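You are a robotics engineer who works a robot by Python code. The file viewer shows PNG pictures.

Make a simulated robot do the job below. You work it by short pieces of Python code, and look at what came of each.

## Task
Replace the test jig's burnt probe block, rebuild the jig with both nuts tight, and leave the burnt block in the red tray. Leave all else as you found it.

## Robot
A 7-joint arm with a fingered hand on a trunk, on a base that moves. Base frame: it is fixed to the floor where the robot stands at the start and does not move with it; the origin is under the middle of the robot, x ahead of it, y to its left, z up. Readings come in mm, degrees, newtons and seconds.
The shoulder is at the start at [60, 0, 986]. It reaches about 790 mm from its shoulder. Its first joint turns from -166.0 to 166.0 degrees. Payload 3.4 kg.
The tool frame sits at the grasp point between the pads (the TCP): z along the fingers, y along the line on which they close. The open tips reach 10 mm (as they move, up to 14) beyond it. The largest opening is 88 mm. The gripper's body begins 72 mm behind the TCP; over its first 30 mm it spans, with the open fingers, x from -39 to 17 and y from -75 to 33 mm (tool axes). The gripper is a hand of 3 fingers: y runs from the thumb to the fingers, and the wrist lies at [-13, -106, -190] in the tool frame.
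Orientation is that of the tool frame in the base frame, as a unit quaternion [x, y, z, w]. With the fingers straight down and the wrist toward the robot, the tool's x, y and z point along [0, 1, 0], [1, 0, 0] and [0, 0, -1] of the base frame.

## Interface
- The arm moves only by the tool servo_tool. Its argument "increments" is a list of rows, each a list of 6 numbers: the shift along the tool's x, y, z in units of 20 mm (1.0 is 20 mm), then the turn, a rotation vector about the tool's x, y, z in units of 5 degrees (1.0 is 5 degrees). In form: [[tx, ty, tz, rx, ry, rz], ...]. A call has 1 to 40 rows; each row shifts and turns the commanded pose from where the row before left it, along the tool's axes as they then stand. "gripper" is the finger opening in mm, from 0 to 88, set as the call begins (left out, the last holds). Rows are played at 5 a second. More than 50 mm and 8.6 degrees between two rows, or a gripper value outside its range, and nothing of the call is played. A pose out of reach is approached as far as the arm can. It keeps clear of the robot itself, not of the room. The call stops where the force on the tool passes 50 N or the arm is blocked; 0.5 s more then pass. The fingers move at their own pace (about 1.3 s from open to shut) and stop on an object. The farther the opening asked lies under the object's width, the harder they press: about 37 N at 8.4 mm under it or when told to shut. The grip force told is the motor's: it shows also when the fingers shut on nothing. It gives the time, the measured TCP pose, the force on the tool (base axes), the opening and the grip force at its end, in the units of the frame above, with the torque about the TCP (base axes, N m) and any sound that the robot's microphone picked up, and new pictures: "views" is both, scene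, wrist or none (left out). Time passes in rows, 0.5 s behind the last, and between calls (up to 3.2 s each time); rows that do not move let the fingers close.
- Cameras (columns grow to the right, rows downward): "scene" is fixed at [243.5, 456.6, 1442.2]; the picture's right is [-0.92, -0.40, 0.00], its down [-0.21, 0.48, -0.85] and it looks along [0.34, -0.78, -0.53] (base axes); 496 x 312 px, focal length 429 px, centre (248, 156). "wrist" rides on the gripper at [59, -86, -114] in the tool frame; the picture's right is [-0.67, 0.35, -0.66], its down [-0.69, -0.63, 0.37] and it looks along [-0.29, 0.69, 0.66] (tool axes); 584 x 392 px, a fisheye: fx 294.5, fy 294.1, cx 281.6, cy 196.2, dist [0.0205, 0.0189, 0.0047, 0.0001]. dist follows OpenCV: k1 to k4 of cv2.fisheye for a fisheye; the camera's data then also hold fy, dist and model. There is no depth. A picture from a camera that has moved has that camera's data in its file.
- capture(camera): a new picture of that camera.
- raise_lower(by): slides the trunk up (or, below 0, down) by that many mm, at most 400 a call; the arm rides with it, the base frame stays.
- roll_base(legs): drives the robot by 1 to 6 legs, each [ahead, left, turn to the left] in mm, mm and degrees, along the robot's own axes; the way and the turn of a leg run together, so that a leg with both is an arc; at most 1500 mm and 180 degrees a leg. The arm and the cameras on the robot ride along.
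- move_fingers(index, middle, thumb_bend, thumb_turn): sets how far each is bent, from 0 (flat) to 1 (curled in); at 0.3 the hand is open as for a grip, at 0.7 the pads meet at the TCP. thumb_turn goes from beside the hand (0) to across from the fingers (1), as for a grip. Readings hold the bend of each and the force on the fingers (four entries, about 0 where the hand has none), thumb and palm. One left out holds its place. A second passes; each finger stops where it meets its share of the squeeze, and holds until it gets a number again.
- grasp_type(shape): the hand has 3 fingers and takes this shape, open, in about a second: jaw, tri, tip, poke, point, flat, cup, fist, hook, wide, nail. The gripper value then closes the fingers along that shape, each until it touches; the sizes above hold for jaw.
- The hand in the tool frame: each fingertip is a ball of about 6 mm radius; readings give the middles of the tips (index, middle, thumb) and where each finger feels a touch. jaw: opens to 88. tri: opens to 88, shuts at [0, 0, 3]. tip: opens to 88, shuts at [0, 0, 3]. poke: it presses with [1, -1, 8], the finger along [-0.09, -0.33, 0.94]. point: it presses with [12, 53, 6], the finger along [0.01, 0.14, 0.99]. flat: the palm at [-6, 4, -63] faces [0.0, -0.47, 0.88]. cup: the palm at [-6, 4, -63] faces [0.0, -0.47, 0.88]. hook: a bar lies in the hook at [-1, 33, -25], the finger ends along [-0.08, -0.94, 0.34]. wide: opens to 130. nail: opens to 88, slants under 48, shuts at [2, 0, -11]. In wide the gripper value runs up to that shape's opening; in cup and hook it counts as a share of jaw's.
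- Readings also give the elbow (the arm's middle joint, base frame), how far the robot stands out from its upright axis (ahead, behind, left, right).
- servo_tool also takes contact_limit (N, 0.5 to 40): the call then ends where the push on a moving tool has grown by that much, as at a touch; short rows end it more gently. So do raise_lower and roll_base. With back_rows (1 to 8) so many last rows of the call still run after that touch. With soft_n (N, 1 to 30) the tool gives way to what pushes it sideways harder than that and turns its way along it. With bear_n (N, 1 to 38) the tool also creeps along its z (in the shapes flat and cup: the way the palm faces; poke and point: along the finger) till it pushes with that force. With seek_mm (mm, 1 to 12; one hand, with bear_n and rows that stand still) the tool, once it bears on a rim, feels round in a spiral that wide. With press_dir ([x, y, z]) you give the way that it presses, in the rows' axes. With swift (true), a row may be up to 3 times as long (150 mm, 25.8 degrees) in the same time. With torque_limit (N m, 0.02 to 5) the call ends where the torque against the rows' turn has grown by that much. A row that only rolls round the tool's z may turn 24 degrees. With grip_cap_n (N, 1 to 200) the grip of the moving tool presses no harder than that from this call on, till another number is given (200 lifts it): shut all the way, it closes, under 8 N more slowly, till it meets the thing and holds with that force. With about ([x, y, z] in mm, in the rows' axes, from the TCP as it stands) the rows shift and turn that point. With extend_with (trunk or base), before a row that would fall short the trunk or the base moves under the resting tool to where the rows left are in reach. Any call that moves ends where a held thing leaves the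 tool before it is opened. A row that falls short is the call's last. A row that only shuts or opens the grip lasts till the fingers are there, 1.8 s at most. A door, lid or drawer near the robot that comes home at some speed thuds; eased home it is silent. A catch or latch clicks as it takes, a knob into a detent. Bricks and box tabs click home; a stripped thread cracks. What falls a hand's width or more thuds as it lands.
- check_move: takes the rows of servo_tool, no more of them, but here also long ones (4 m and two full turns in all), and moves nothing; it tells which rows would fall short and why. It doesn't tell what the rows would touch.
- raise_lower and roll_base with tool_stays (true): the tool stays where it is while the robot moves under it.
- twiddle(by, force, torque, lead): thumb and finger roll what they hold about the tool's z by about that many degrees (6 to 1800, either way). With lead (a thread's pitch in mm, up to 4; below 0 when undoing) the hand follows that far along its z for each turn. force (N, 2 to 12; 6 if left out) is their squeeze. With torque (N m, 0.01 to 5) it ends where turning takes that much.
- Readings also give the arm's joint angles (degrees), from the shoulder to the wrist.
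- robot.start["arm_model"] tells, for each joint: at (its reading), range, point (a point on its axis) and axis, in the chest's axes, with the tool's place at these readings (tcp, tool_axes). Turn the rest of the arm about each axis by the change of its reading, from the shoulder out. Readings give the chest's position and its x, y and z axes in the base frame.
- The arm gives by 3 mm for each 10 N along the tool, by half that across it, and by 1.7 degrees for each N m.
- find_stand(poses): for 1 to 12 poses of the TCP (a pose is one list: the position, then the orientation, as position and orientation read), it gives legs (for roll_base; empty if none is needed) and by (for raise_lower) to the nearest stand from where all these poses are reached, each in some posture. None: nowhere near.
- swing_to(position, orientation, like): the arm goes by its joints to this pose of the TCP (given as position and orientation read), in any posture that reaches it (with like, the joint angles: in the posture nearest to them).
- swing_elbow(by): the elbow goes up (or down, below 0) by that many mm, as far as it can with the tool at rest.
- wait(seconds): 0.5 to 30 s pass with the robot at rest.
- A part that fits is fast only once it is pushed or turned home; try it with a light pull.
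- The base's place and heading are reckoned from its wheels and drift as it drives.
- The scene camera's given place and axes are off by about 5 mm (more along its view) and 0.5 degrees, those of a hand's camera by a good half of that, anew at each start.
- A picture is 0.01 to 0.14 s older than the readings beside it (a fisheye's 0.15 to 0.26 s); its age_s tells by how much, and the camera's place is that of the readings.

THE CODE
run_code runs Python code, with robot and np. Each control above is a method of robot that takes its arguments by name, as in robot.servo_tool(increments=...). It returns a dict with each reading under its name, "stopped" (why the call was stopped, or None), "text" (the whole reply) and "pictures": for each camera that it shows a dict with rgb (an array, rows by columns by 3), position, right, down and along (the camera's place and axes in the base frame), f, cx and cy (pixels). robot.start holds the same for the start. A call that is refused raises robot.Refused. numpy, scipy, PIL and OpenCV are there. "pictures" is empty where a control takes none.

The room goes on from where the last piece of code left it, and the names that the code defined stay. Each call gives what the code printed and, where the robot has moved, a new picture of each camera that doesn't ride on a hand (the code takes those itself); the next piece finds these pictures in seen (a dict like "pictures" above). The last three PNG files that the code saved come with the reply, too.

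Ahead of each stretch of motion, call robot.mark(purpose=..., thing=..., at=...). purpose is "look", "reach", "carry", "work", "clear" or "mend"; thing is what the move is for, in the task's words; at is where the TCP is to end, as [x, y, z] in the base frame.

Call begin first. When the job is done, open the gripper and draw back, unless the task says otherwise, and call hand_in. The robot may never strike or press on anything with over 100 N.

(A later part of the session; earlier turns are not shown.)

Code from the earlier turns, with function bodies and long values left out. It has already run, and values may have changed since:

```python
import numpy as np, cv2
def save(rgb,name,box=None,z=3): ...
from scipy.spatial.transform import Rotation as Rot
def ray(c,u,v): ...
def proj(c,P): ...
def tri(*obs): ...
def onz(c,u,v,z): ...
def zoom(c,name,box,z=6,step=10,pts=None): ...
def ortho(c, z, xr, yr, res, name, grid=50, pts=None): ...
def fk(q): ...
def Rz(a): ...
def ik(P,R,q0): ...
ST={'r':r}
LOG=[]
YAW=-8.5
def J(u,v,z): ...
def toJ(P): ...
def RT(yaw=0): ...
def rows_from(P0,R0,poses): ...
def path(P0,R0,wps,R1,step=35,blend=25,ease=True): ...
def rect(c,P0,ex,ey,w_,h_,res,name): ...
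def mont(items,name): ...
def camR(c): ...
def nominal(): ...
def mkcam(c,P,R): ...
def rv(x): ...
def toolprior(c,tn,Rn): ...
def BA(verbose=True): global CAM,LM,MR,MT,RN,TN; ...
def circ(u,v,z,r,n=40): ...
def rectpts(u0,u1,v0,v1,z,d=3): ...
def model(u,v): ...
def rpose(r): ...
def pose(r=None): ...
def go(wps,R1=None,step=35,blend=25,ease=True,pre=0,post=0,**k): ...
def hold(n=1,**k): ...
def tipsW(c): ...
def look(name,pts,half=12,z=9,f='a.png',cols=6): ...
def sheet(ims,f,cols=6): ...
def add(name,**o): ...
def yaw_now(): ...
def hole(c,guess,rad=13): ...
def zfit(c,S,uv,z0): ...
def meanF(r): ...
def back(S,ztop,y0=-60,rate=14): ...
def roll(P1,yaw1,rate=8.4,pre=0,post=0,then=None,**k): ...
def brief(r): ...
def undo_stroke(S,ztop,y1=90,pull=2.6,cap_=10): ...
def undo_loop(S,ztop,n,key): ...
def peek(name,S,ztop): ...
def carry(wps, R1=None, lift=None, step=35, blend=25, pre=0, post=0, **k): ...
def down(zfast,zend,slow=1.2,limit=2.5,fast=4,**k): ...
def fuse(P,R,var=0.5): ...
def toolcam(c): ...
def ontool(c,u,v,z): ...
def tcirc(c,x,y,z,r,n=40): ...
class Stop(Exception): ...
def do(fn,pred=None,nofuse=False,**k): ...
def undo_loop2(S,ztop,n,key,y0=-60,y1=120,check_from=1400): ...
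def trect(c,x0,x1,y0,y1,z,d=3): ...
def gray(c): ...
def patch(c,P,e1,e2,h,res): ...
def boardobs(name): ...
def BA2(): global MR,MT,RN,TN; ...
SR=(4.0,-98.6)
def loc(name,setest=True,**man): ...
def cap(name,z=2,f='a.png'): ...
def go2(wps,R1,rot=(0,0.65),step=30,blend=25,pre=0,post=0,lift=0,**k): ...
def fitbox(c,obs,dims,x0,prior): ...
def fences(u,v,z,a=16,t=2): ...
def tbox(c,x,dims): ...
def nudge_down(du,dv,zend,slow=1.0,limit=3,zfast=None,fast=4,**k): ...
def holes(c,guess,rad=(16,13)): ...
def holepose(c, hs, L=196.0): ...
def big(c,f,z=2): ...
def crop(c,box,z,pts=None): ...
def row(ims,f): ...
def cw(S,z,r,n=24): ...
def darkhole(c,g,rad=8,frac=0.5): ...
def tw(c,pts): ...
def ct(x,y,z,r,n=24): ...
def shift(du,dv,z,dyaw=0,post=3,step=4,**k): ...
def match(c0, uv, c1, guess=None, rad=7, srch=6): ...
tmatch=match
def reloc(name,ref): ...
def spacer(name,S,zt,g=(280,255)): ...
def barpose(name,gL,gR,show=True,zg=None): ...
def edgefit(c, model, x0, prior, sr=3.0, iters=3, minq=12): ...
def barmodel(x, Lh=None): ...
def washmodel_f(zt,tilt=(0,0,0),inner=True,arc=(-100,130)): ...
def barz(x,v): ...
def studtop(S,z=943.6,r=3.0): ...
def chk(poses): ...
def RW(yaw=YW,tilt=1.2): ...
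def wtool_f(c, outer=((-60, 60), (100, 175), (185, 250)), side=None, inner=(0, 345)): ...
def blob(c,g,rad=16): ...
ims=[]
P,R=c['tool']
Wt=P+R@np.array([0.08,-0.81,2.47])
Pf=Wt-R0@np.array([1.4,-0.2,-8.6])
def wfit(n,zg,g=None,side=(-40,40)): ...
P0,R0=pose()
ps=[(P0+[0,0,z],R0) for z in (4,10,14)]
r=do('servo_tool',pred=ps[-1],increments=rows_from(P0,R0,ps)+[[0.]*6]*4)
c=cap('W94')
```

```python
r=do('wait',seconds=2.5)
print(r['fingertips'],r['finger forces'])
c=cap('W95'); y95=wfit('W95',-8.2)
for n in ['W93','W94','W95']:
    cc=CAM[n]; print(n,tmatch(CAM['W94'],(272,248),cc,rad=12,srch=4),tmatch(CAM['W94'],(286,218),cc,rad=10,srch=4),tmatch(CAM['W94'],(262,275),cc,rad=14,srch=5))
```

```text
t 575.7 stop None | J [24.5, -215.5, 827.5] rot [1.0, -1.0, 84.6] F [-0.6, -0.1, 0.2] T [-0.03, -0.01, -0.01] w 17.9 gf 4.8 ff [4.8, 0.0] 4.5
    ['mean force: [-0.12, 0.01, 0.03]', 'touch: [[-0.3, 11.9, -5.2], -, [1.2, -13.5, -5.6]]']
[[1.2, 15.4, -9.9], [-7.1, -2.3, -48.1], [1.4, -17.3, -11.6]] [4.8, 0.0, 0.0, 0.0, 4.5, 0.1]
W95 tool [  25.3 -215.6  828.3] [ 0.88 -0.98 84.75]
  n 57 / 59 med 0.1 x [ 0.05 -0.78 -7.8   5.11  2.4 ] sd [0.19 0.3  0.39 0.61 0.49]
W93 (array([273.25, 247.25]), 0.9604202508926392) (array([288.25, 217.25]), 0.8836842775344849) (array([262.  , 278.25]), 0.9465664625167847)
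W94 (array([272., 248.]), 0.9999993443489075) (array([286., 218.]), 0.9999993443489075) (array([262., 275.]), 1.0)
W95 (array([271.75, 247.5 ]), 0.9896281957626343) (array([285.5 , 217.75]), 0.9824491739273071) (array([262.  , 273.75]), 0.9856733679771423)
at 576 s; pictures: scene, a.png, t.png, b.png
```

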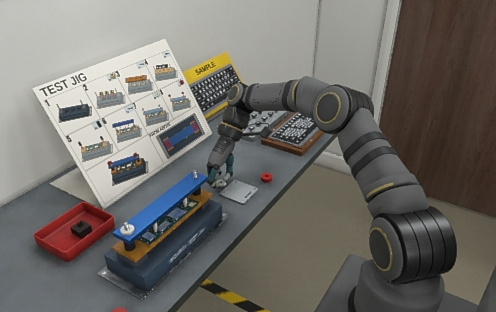

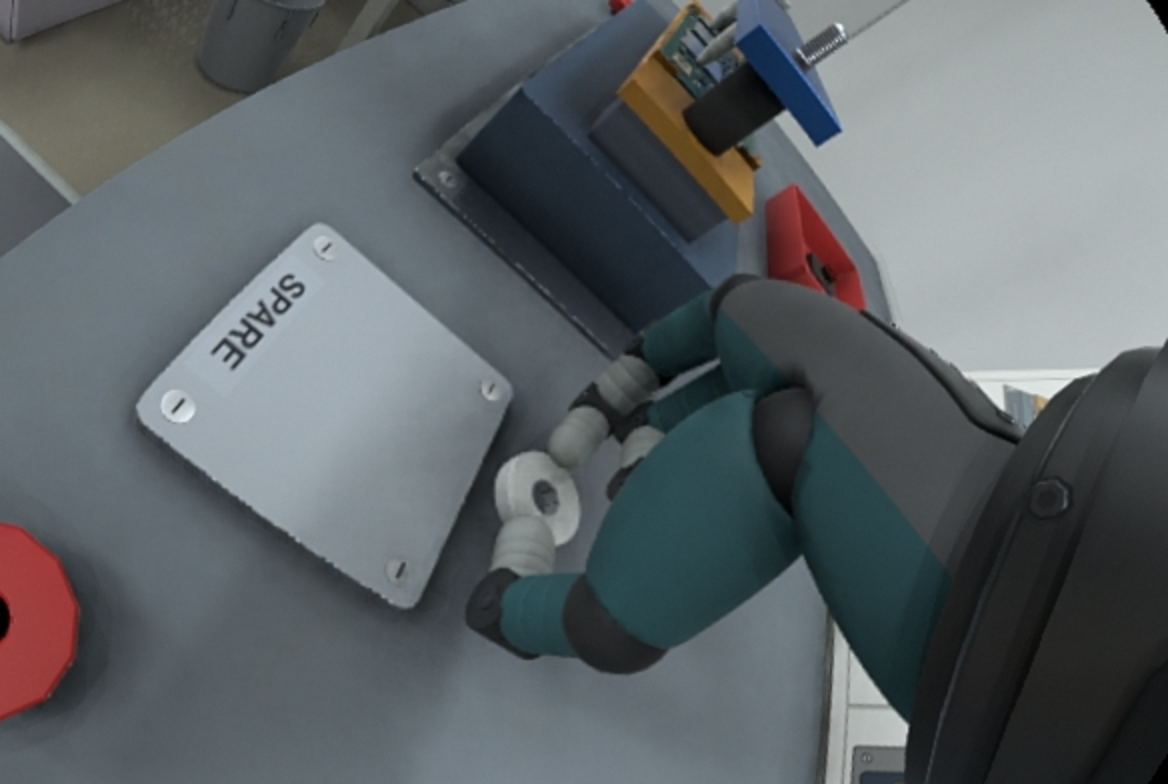

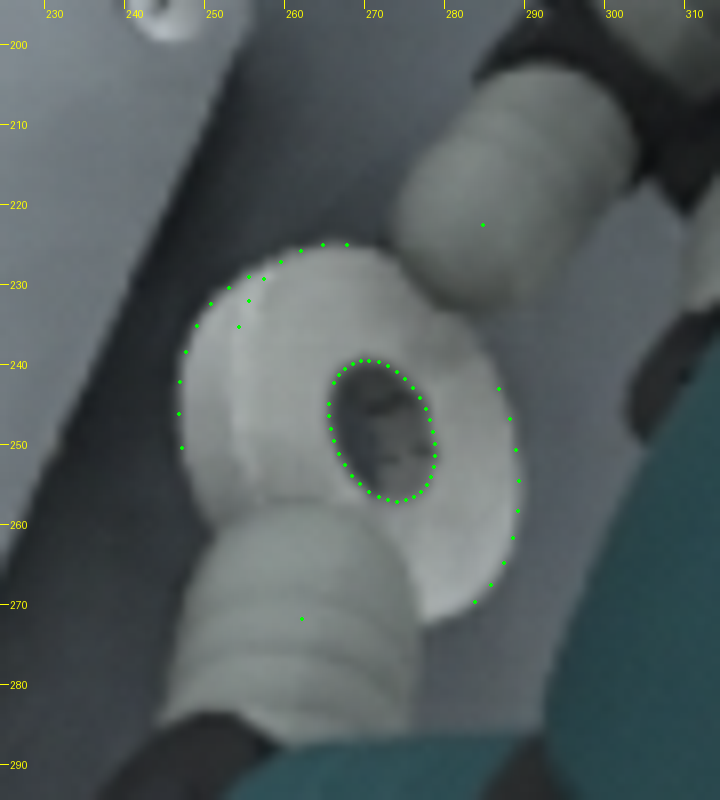

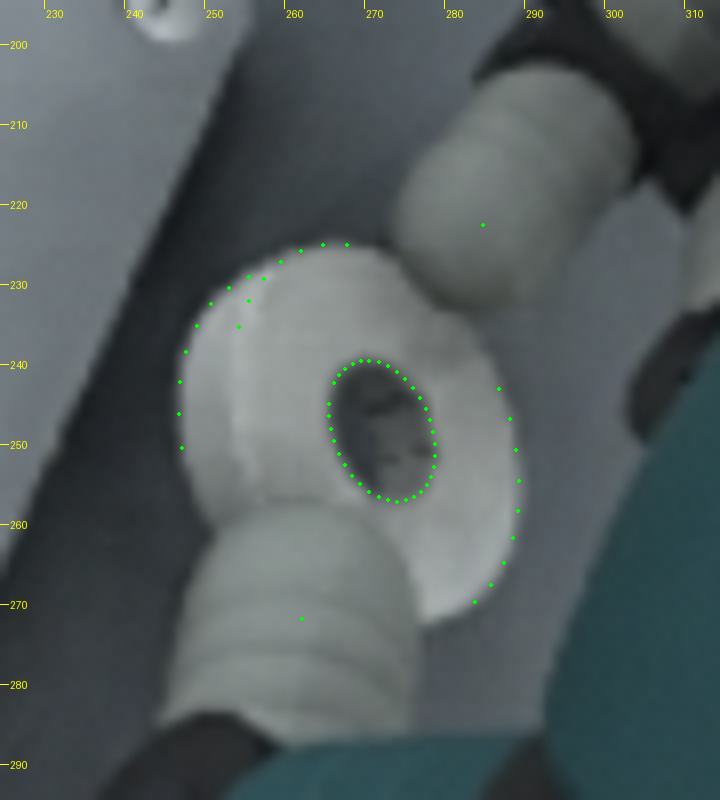

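```python
P0,R0=pose()
Rl=RT(85)@Rot.from_rotvec(np.radians([-4.6,-1.8,0])).as_matrix()
wc=np.array([0.05,-0.8,-5.4])
Ps=J(*SR,951.5)-Rl@wc; print(toJ(Ps))
r=go([P0+[0,0,40]],R1=R0,step=8,post=1)
c=cap('W96',f='c.png'); u,q=tmatch(CAM['W95'],(272,248),c,rad=12,srch=4); print(u,q)
if np.linalg.norm(u-[272,248])<0.8 and r['grasp_force']>3.2:
    r=go([J(22,-207,945),np.r_[(Ps+Rz(YAW)@np.array([4,-30,0]))[:2],958],np.r_[Ps[:2],958],Ps],R1=Rl,step=8,blend=22,post=3)
    c=cap('W97'); y97=wfit('W97',-7.8)
```

```text
[  4.3 -97.4 946.2]
t 577.7 stop None | J [24.8, -214.9, 866.9] rot [1.0, -1.0, 84.6] F [-0.1, 0.3, -1.5] T [0.03, 0.01, 0.02] w 17.9 gf 4.8 ff [5.0, 0.0] 4.6
    ['touch: [[-0.7, 10.5, -5.4], -, [1.1, -12.9, -5.9]]']
W96 tool [  25.1 -215.5  868. ] [ 0.91 -0.97 84.73]
[272.25 247.75] 0.9242790341377258
t 583.7 stop None | J [5.5, -97.7, 946.3] rot [1.0, -5.6, 85.1] F [-0.3, 0.4, -0.3] T [0.03, -0.02, 0.01] w 18.4 gf 5.4 ff [5.8, 0.1] 5.5
    ['mean force: [0.15, -0.29, 0.08]', 'touch: [[0.4, 10.7, -5.5], -, [-0.2, -13.8, -6.0]]']
W97 tool [  4.2 -97.8 946.2] [ 1.15 -5.36 84.97]
  n 57 / 59 med 0.09 x [-0.2  -1.35 -8.01  2.45  4.81] sd [0.18 0.28 0.36 0.56 0.48]
at 584 s; pictures: scene, a.png, t.png, b.png
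```

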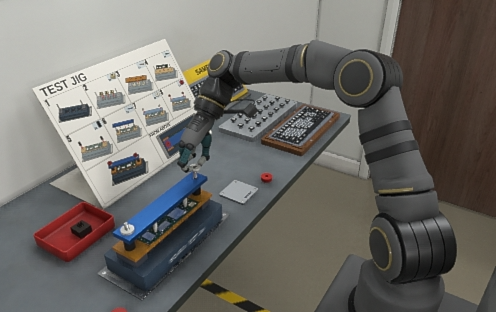

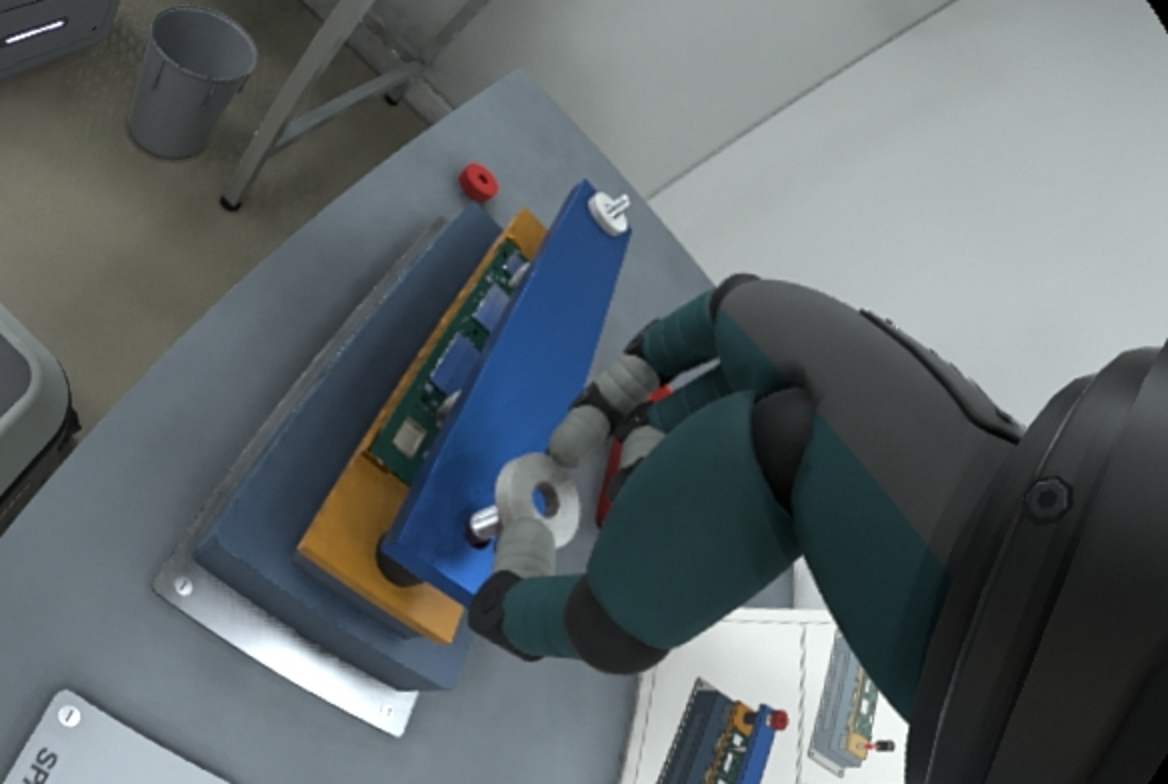

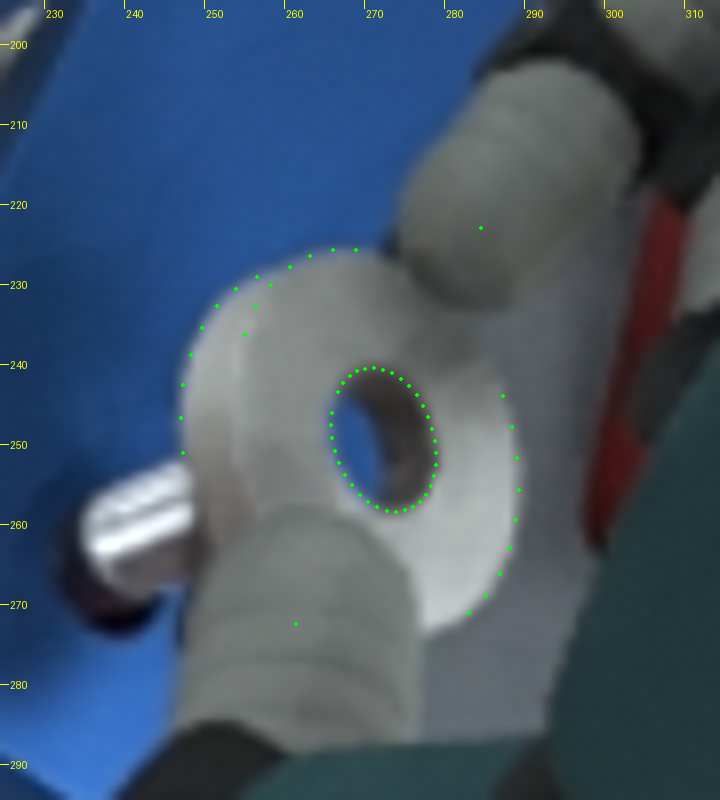

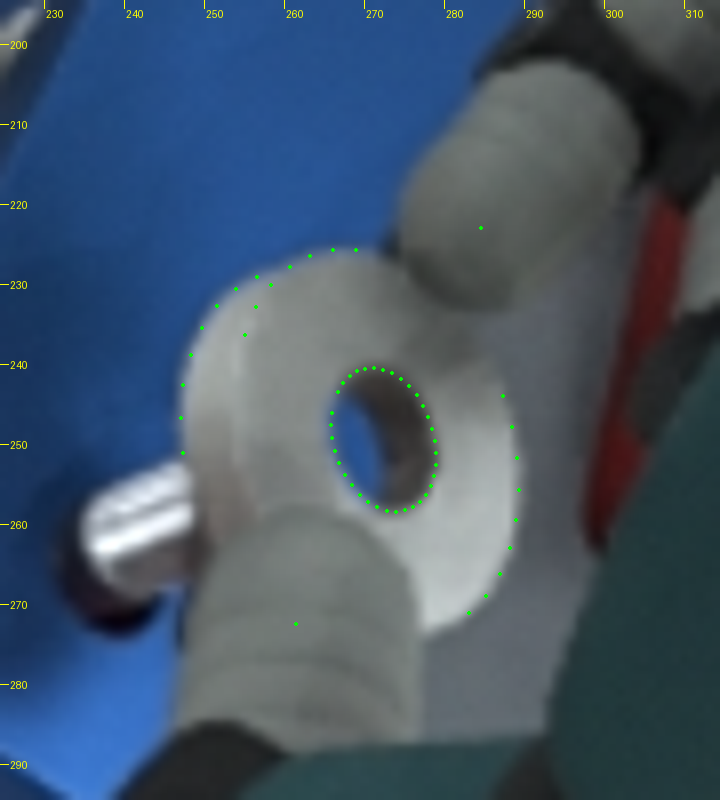

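```python
c=CAM['W97']
ks=['jNR','jFR','sB','tL']; pp=proj(c,[LM[k] for k in ks]); print(pp.round(1))
row([crop(c,(int(u)-14,int(v)-14,int(u)+14,int(v)+14),10,[LM[k]]) for k,(u,v) in zip(ks,pp)],'a.png')
```

```text
[[ 91.5 292.8]
 [193.9 355.1]
 [ 35.  357.3]
 [314.5  98.5]]
at 584 s; pictures: t.png, a.png
```

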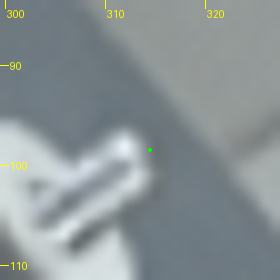

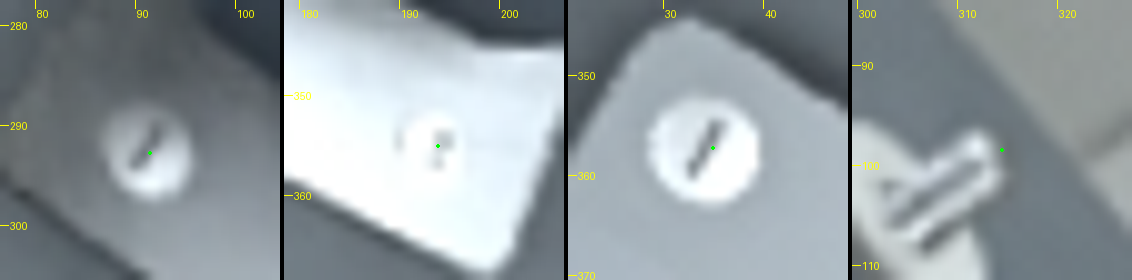

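```python
c=loc('W97',jNR=(91.3,292.6),jFR=(193.8,355.0),sB=(34.3,357.5),tL=(314.1,98.7))
y=wfit('W97',-8.0); P,R=c['tool']
Rm=Rot.from_rotvec(np.radians([y[3],y[4],0])).as_matrix()
bot=P+R@(y[:3]+Rm@[0,0,4.86]); print('washer bottom centre',toJ(bot),'axis',(Rz(-YAW)@R@Rm@[0,0,1]).round(3))
crop(c,(220,225,295,290),12,cw(SR,925,4.75)+cw(SR,930,4,12)+cw(SR,940,4,12)+cw(SR,943.6,3,12)+[bot]).save('a.png')
crop(c,(220,225,295,290),12).save('b.png')
```

```text
W97 loc n 5 d [ 0.04  0.25  0.49 -0.01 -0.08  0.07] sd [0.22 0.22 0.33] rms 0.39 -> [  4.2 -97.6 946.7] [ 1.09 -5.42 85.05]
  n 57 / 59 med 0.1 x [-0.21 -1.34 -7.99  2.53  4.81] sd [0.18 0.28 0.36 0.56 0.48]
washer bottom centre [  3.8 -99.3 949.7] axis [-0.047  0.041 -0.998]
at 584 s; pictures: a.png, t.png, b.png
```

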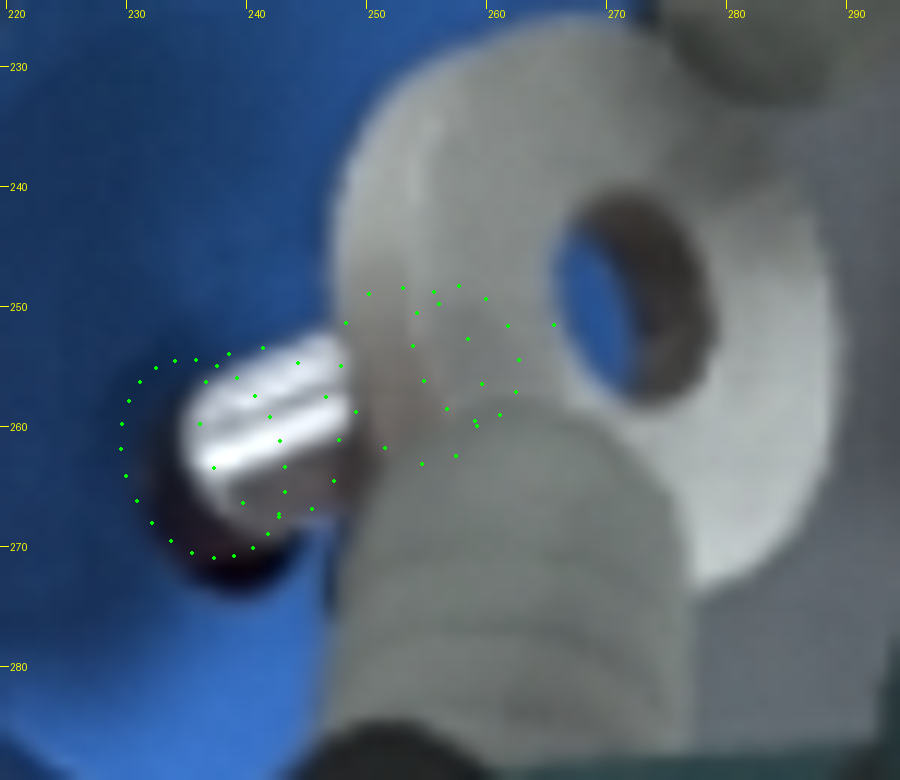

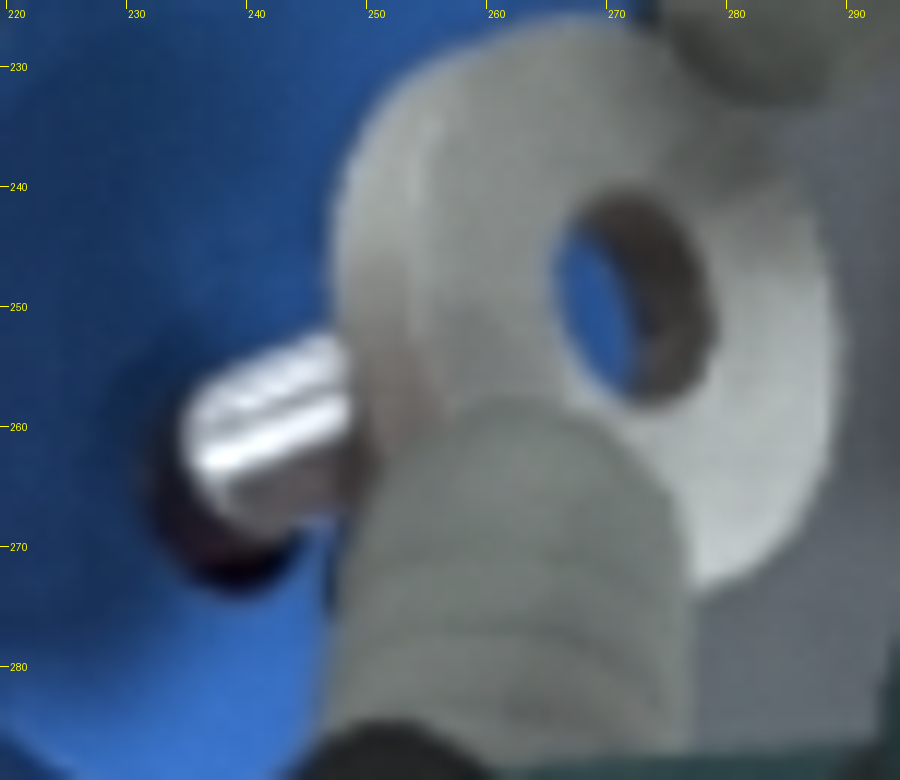

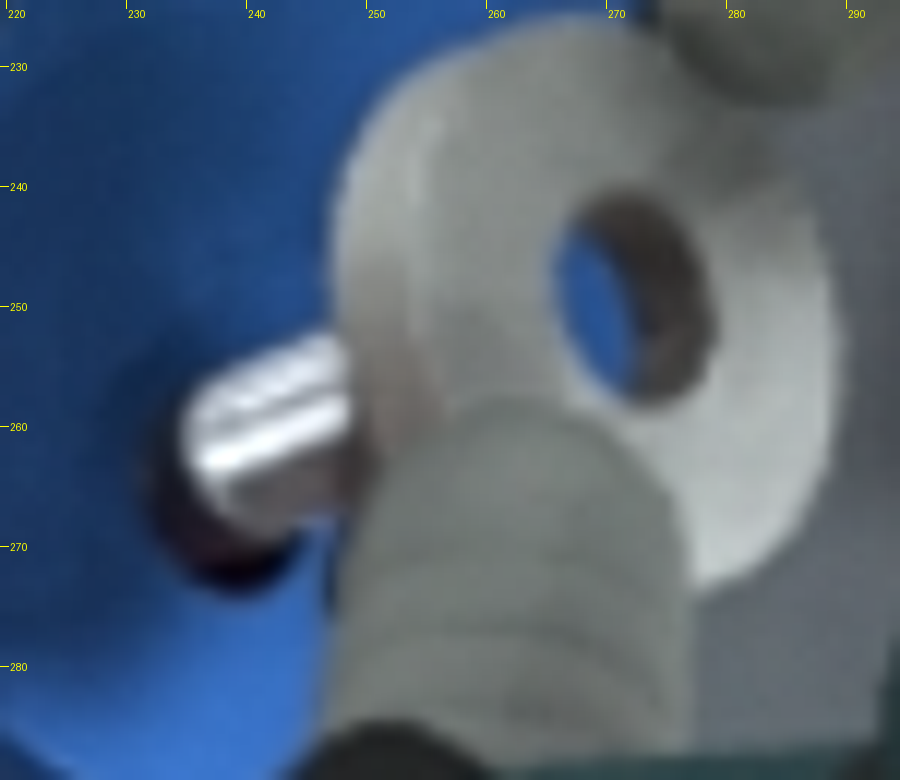

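```python
P0,R0=pose(); ax=R@Rm@np.array([0,0,1.]); w=np.cross(ax,[0,0,-1.]); R1=Rot.from_rotvec(0.85*w).as_matrix()@R0
bt=y[:3]+Rm@[0,0,4.86]
P1=J(4.35,-98.9,944.9)-R1@bt
r=go([P1],R1=R1,step=1.8,post=3)
c=cap('W98'); c=reloc('W98','W97')
y=wfit('W98',-8.0); P,R=c['tool']
Rm=Rot.from_rotvec(np.radians([y[3],y[4],0])).as_matrix()
bot=P+R@(y[:3]+Rm@[0,0,4.86]); print('washer bottom centre',toJ(bot),'axis',(Rz(-YAW)@R@Rm@[0,0,1]).round(3))
crop(c,(220,220,295,285),12,cw(SR,930,4,12)+cw(SR,943.6,3,12)+[bot]).save('a.png')
crop(c,(220,220,295,285),12).save('b.png')
```

```text
t 585.2 stop None | J [4.7, -97.5, 941.9] rot [-1.9, -5.1, 85.1] F [0.3, -0.4, -0.6] T [0.02, 0.02, 0.05] w 18.5 gf 4.5 ff [5.7, 0.0] 5.5
    ['mean force: [-0.02, 0.1, 0.14]', 'touch: [[1.0, 10.7, -6.2], -, [-0.5, -13.7, -5.6]]']
W98 tool [  5.  -97.6 941.9] [-2.15 -5.26 85.16]
{'jNR': (np.float64(90.8), np.float64(284.1)), 'sB': (np.float64(32.3), np.float64(349.0)), 'tL': (np.float64(322.1), np.float64(92.45))}
W98 loc n 4 d [-0.8   0.3  -0.08  0.05  0.15 -0.01] sd [0.25 0.23 0.39] rms 0.46 -> [  4.2 -97.4 941.8] [-2.   -5.18 85.15]
  n 56 / 59 med 0.1 x [-0.25 -1.27 -7.85  2.18  4.92] sd [0.18 0.28 0.36 0.55 0.48]
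washer bottom centre [  3.6 -99.  944.8] axis [-0.012  0.013 -1.   ]
at 585 s; pictures: scene, a.png, t.png, b.png
```

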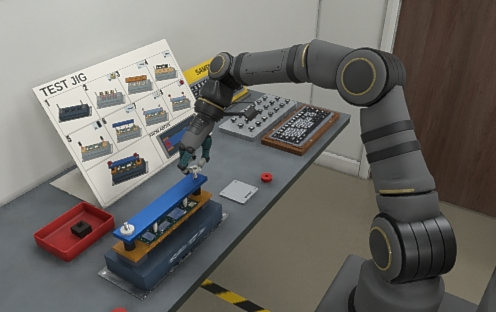

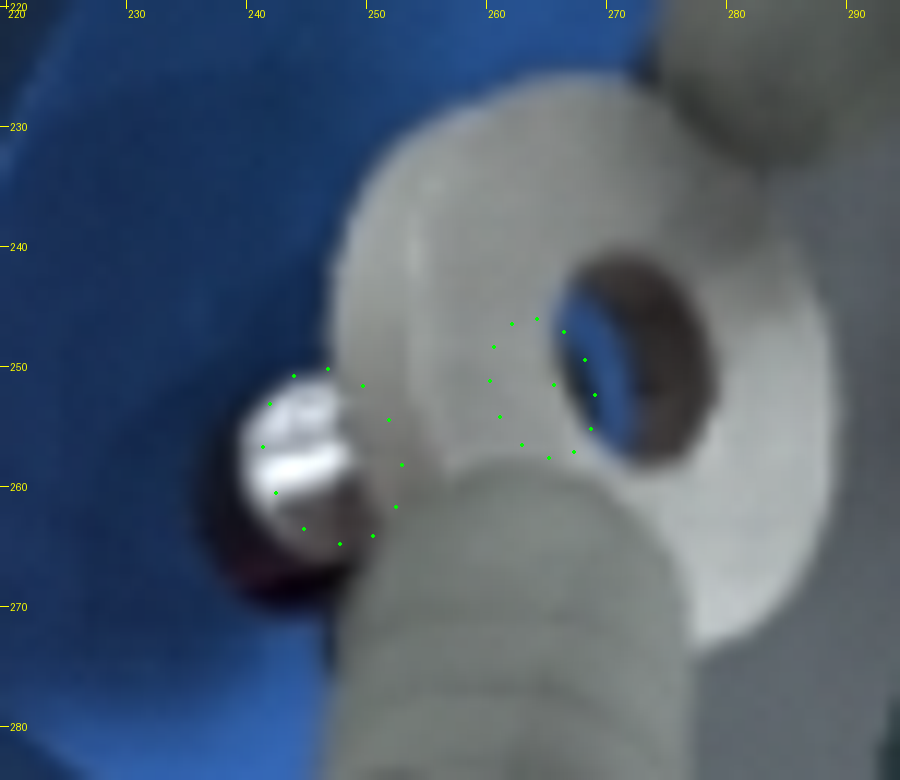

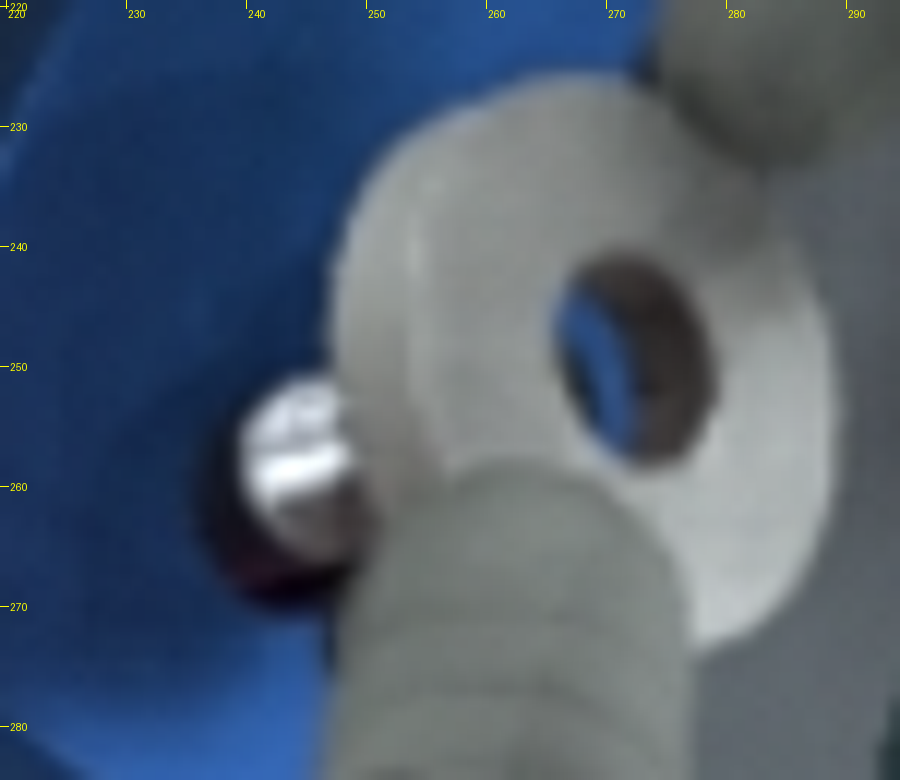

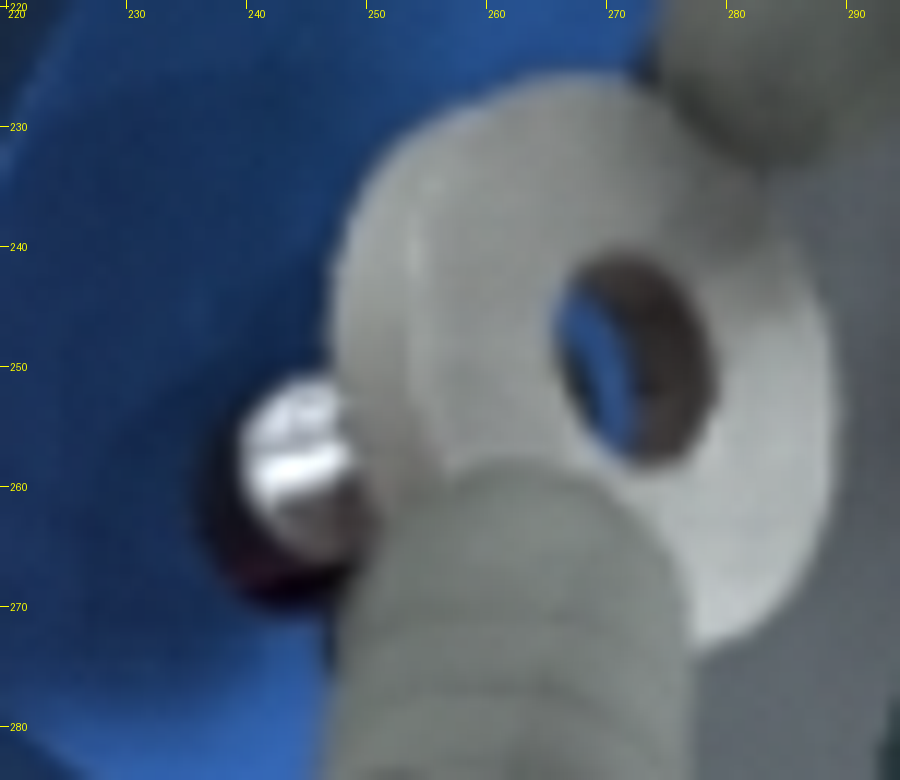

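```python
r=nudge_down(0.6,0,936.3,slow=0.9,limit=2.5)
c=cap('W99'); crop(c,(220,210,305,290),10).save('b.png')
```

```text
t 587.2 stop None | J [5.4, -96.1, 936.8] rot [-1.9, -5.1, 85.1] F [-0.8, 0.2, 0.0] T [0.0, -0.01, 0.02] w 17.6 gf 5.3 ff [4.2, 0.0] 4.0
    ['touch: [[0.7, 11.3, -4.5], -, [-0.4, -12.9, -6.5]]']
W99 tool [  5.  -97.2 936.5] [-1.97 -5.18 85.15]
at 587 s; pictures: scene, a.png, t.png, b.png
```

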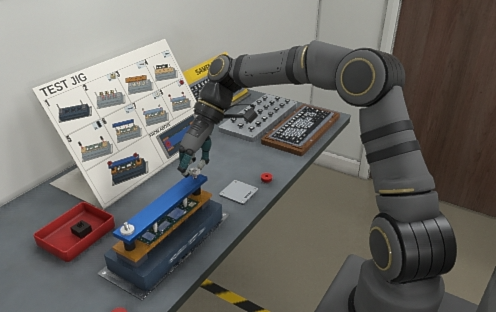

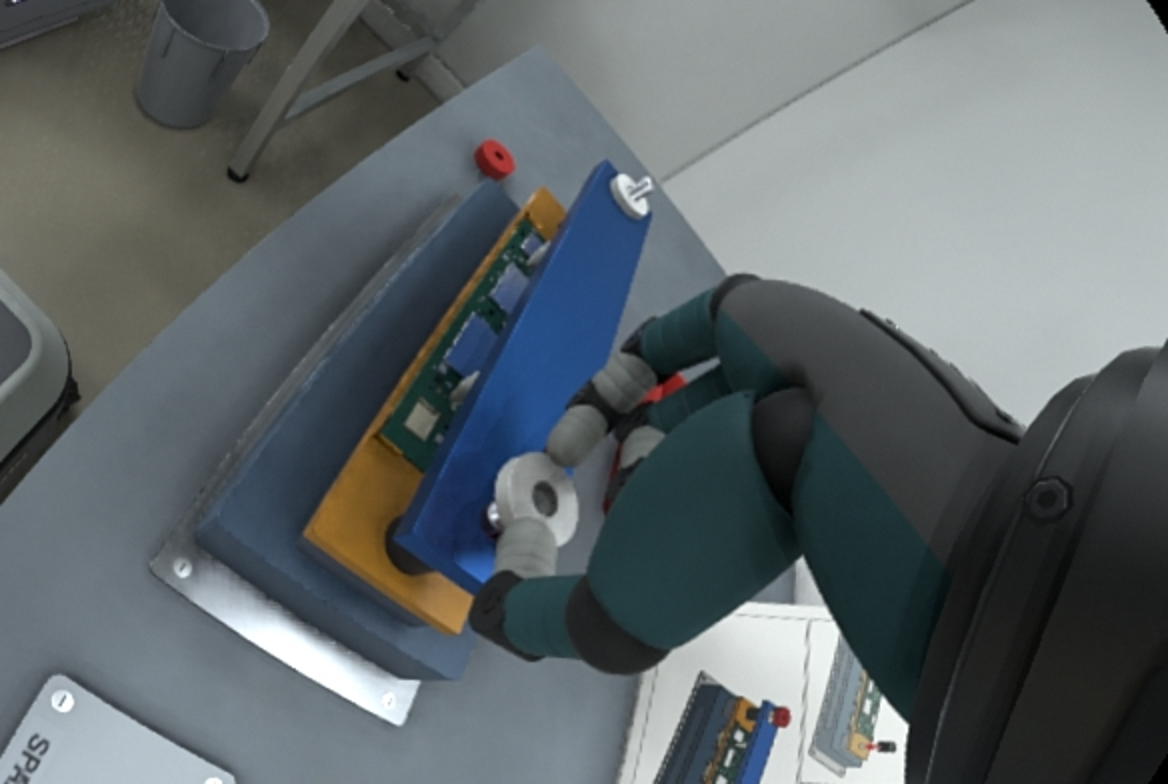

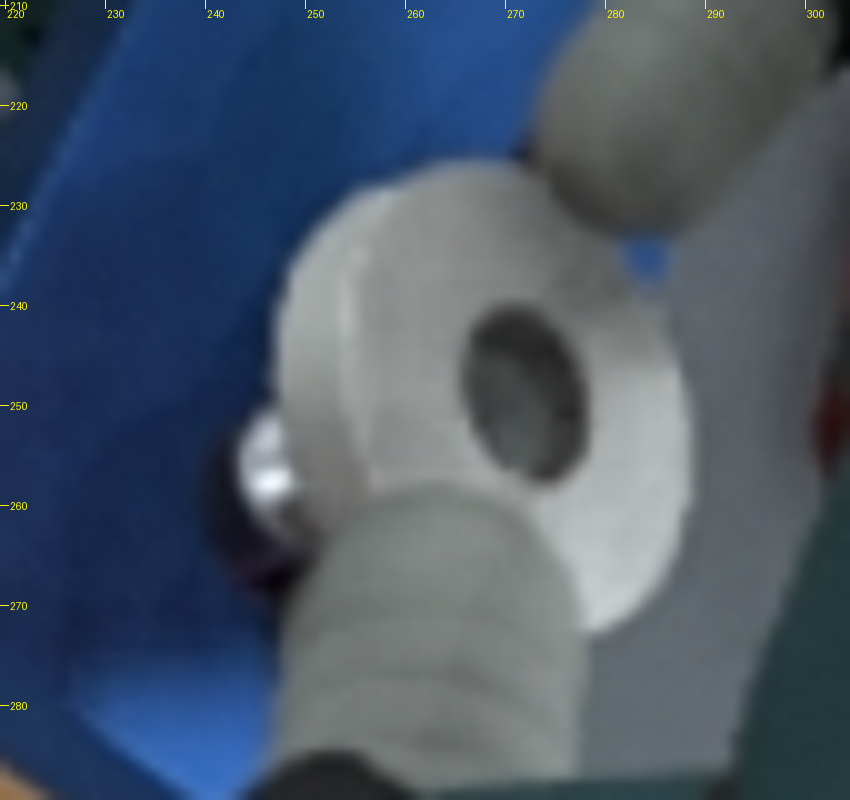

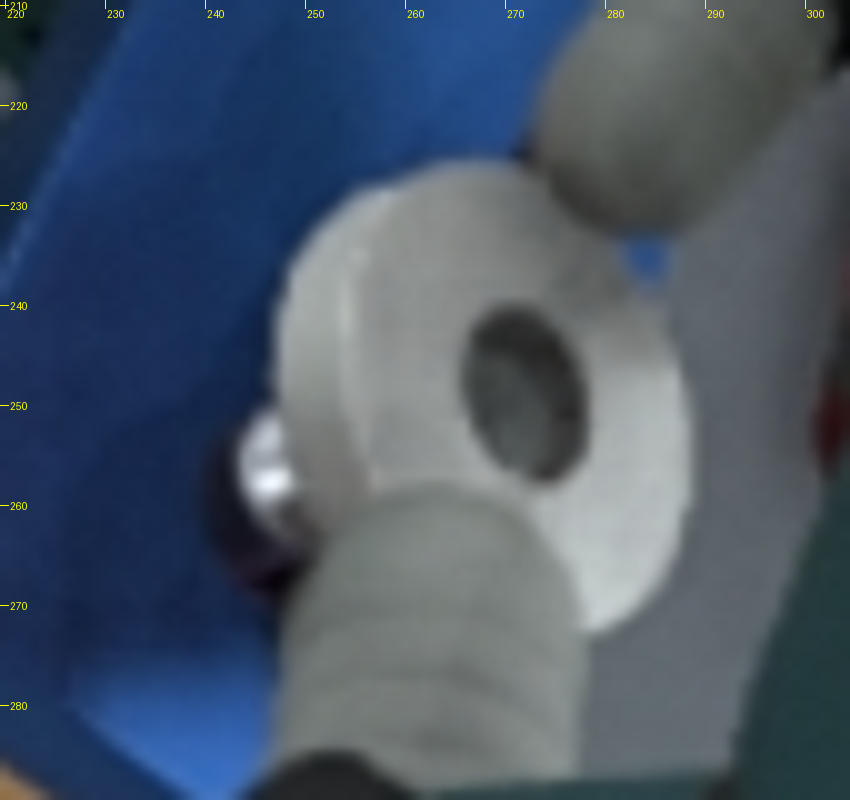

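```python
r=nudge_down(-0.2,-0.2,923.0,slow=1.8,limit=4)
robot.mark(purpose='clear',thing='right washer',at=[float(x) for x in J(4.5,-97.5,965)])
r=hold(2,gripper=36)
c=cap('W100'); crop(c,(220,200,315,290),9).save('b.png')
```

```text
t 589.5 stop None | J [4.7, -97.3, 923.8] rot [-1.7, -5.1, 85.2] F [0.8, -1.7, 1.7] T [0.02, -0.01, -0.01] w 18.6 gf 4.9 ff [5.0, 0.0] 5.9
    ['touch: [[0.0, 10.7, -6.0], -, [0.7, -13.1, -5.5]]']
t 591.0 stop None | J [4.7, -96.9, 923.7] rot [-1.7, -5.1, 85.2] F [0.3, 0.4, 0.2] T [-0.03, -0.02, -0.04] w 36.5 gf 0.1 ff [0.0, 0.0] 0.0
    ['mean force: [0.15, -0.56, 0.16]']
W100 tool [  4.9 -97.3 923.5] [-1.89 -5.18 85.16]
at 591 s; pictures: scene, a.png, t.png, b.png
```

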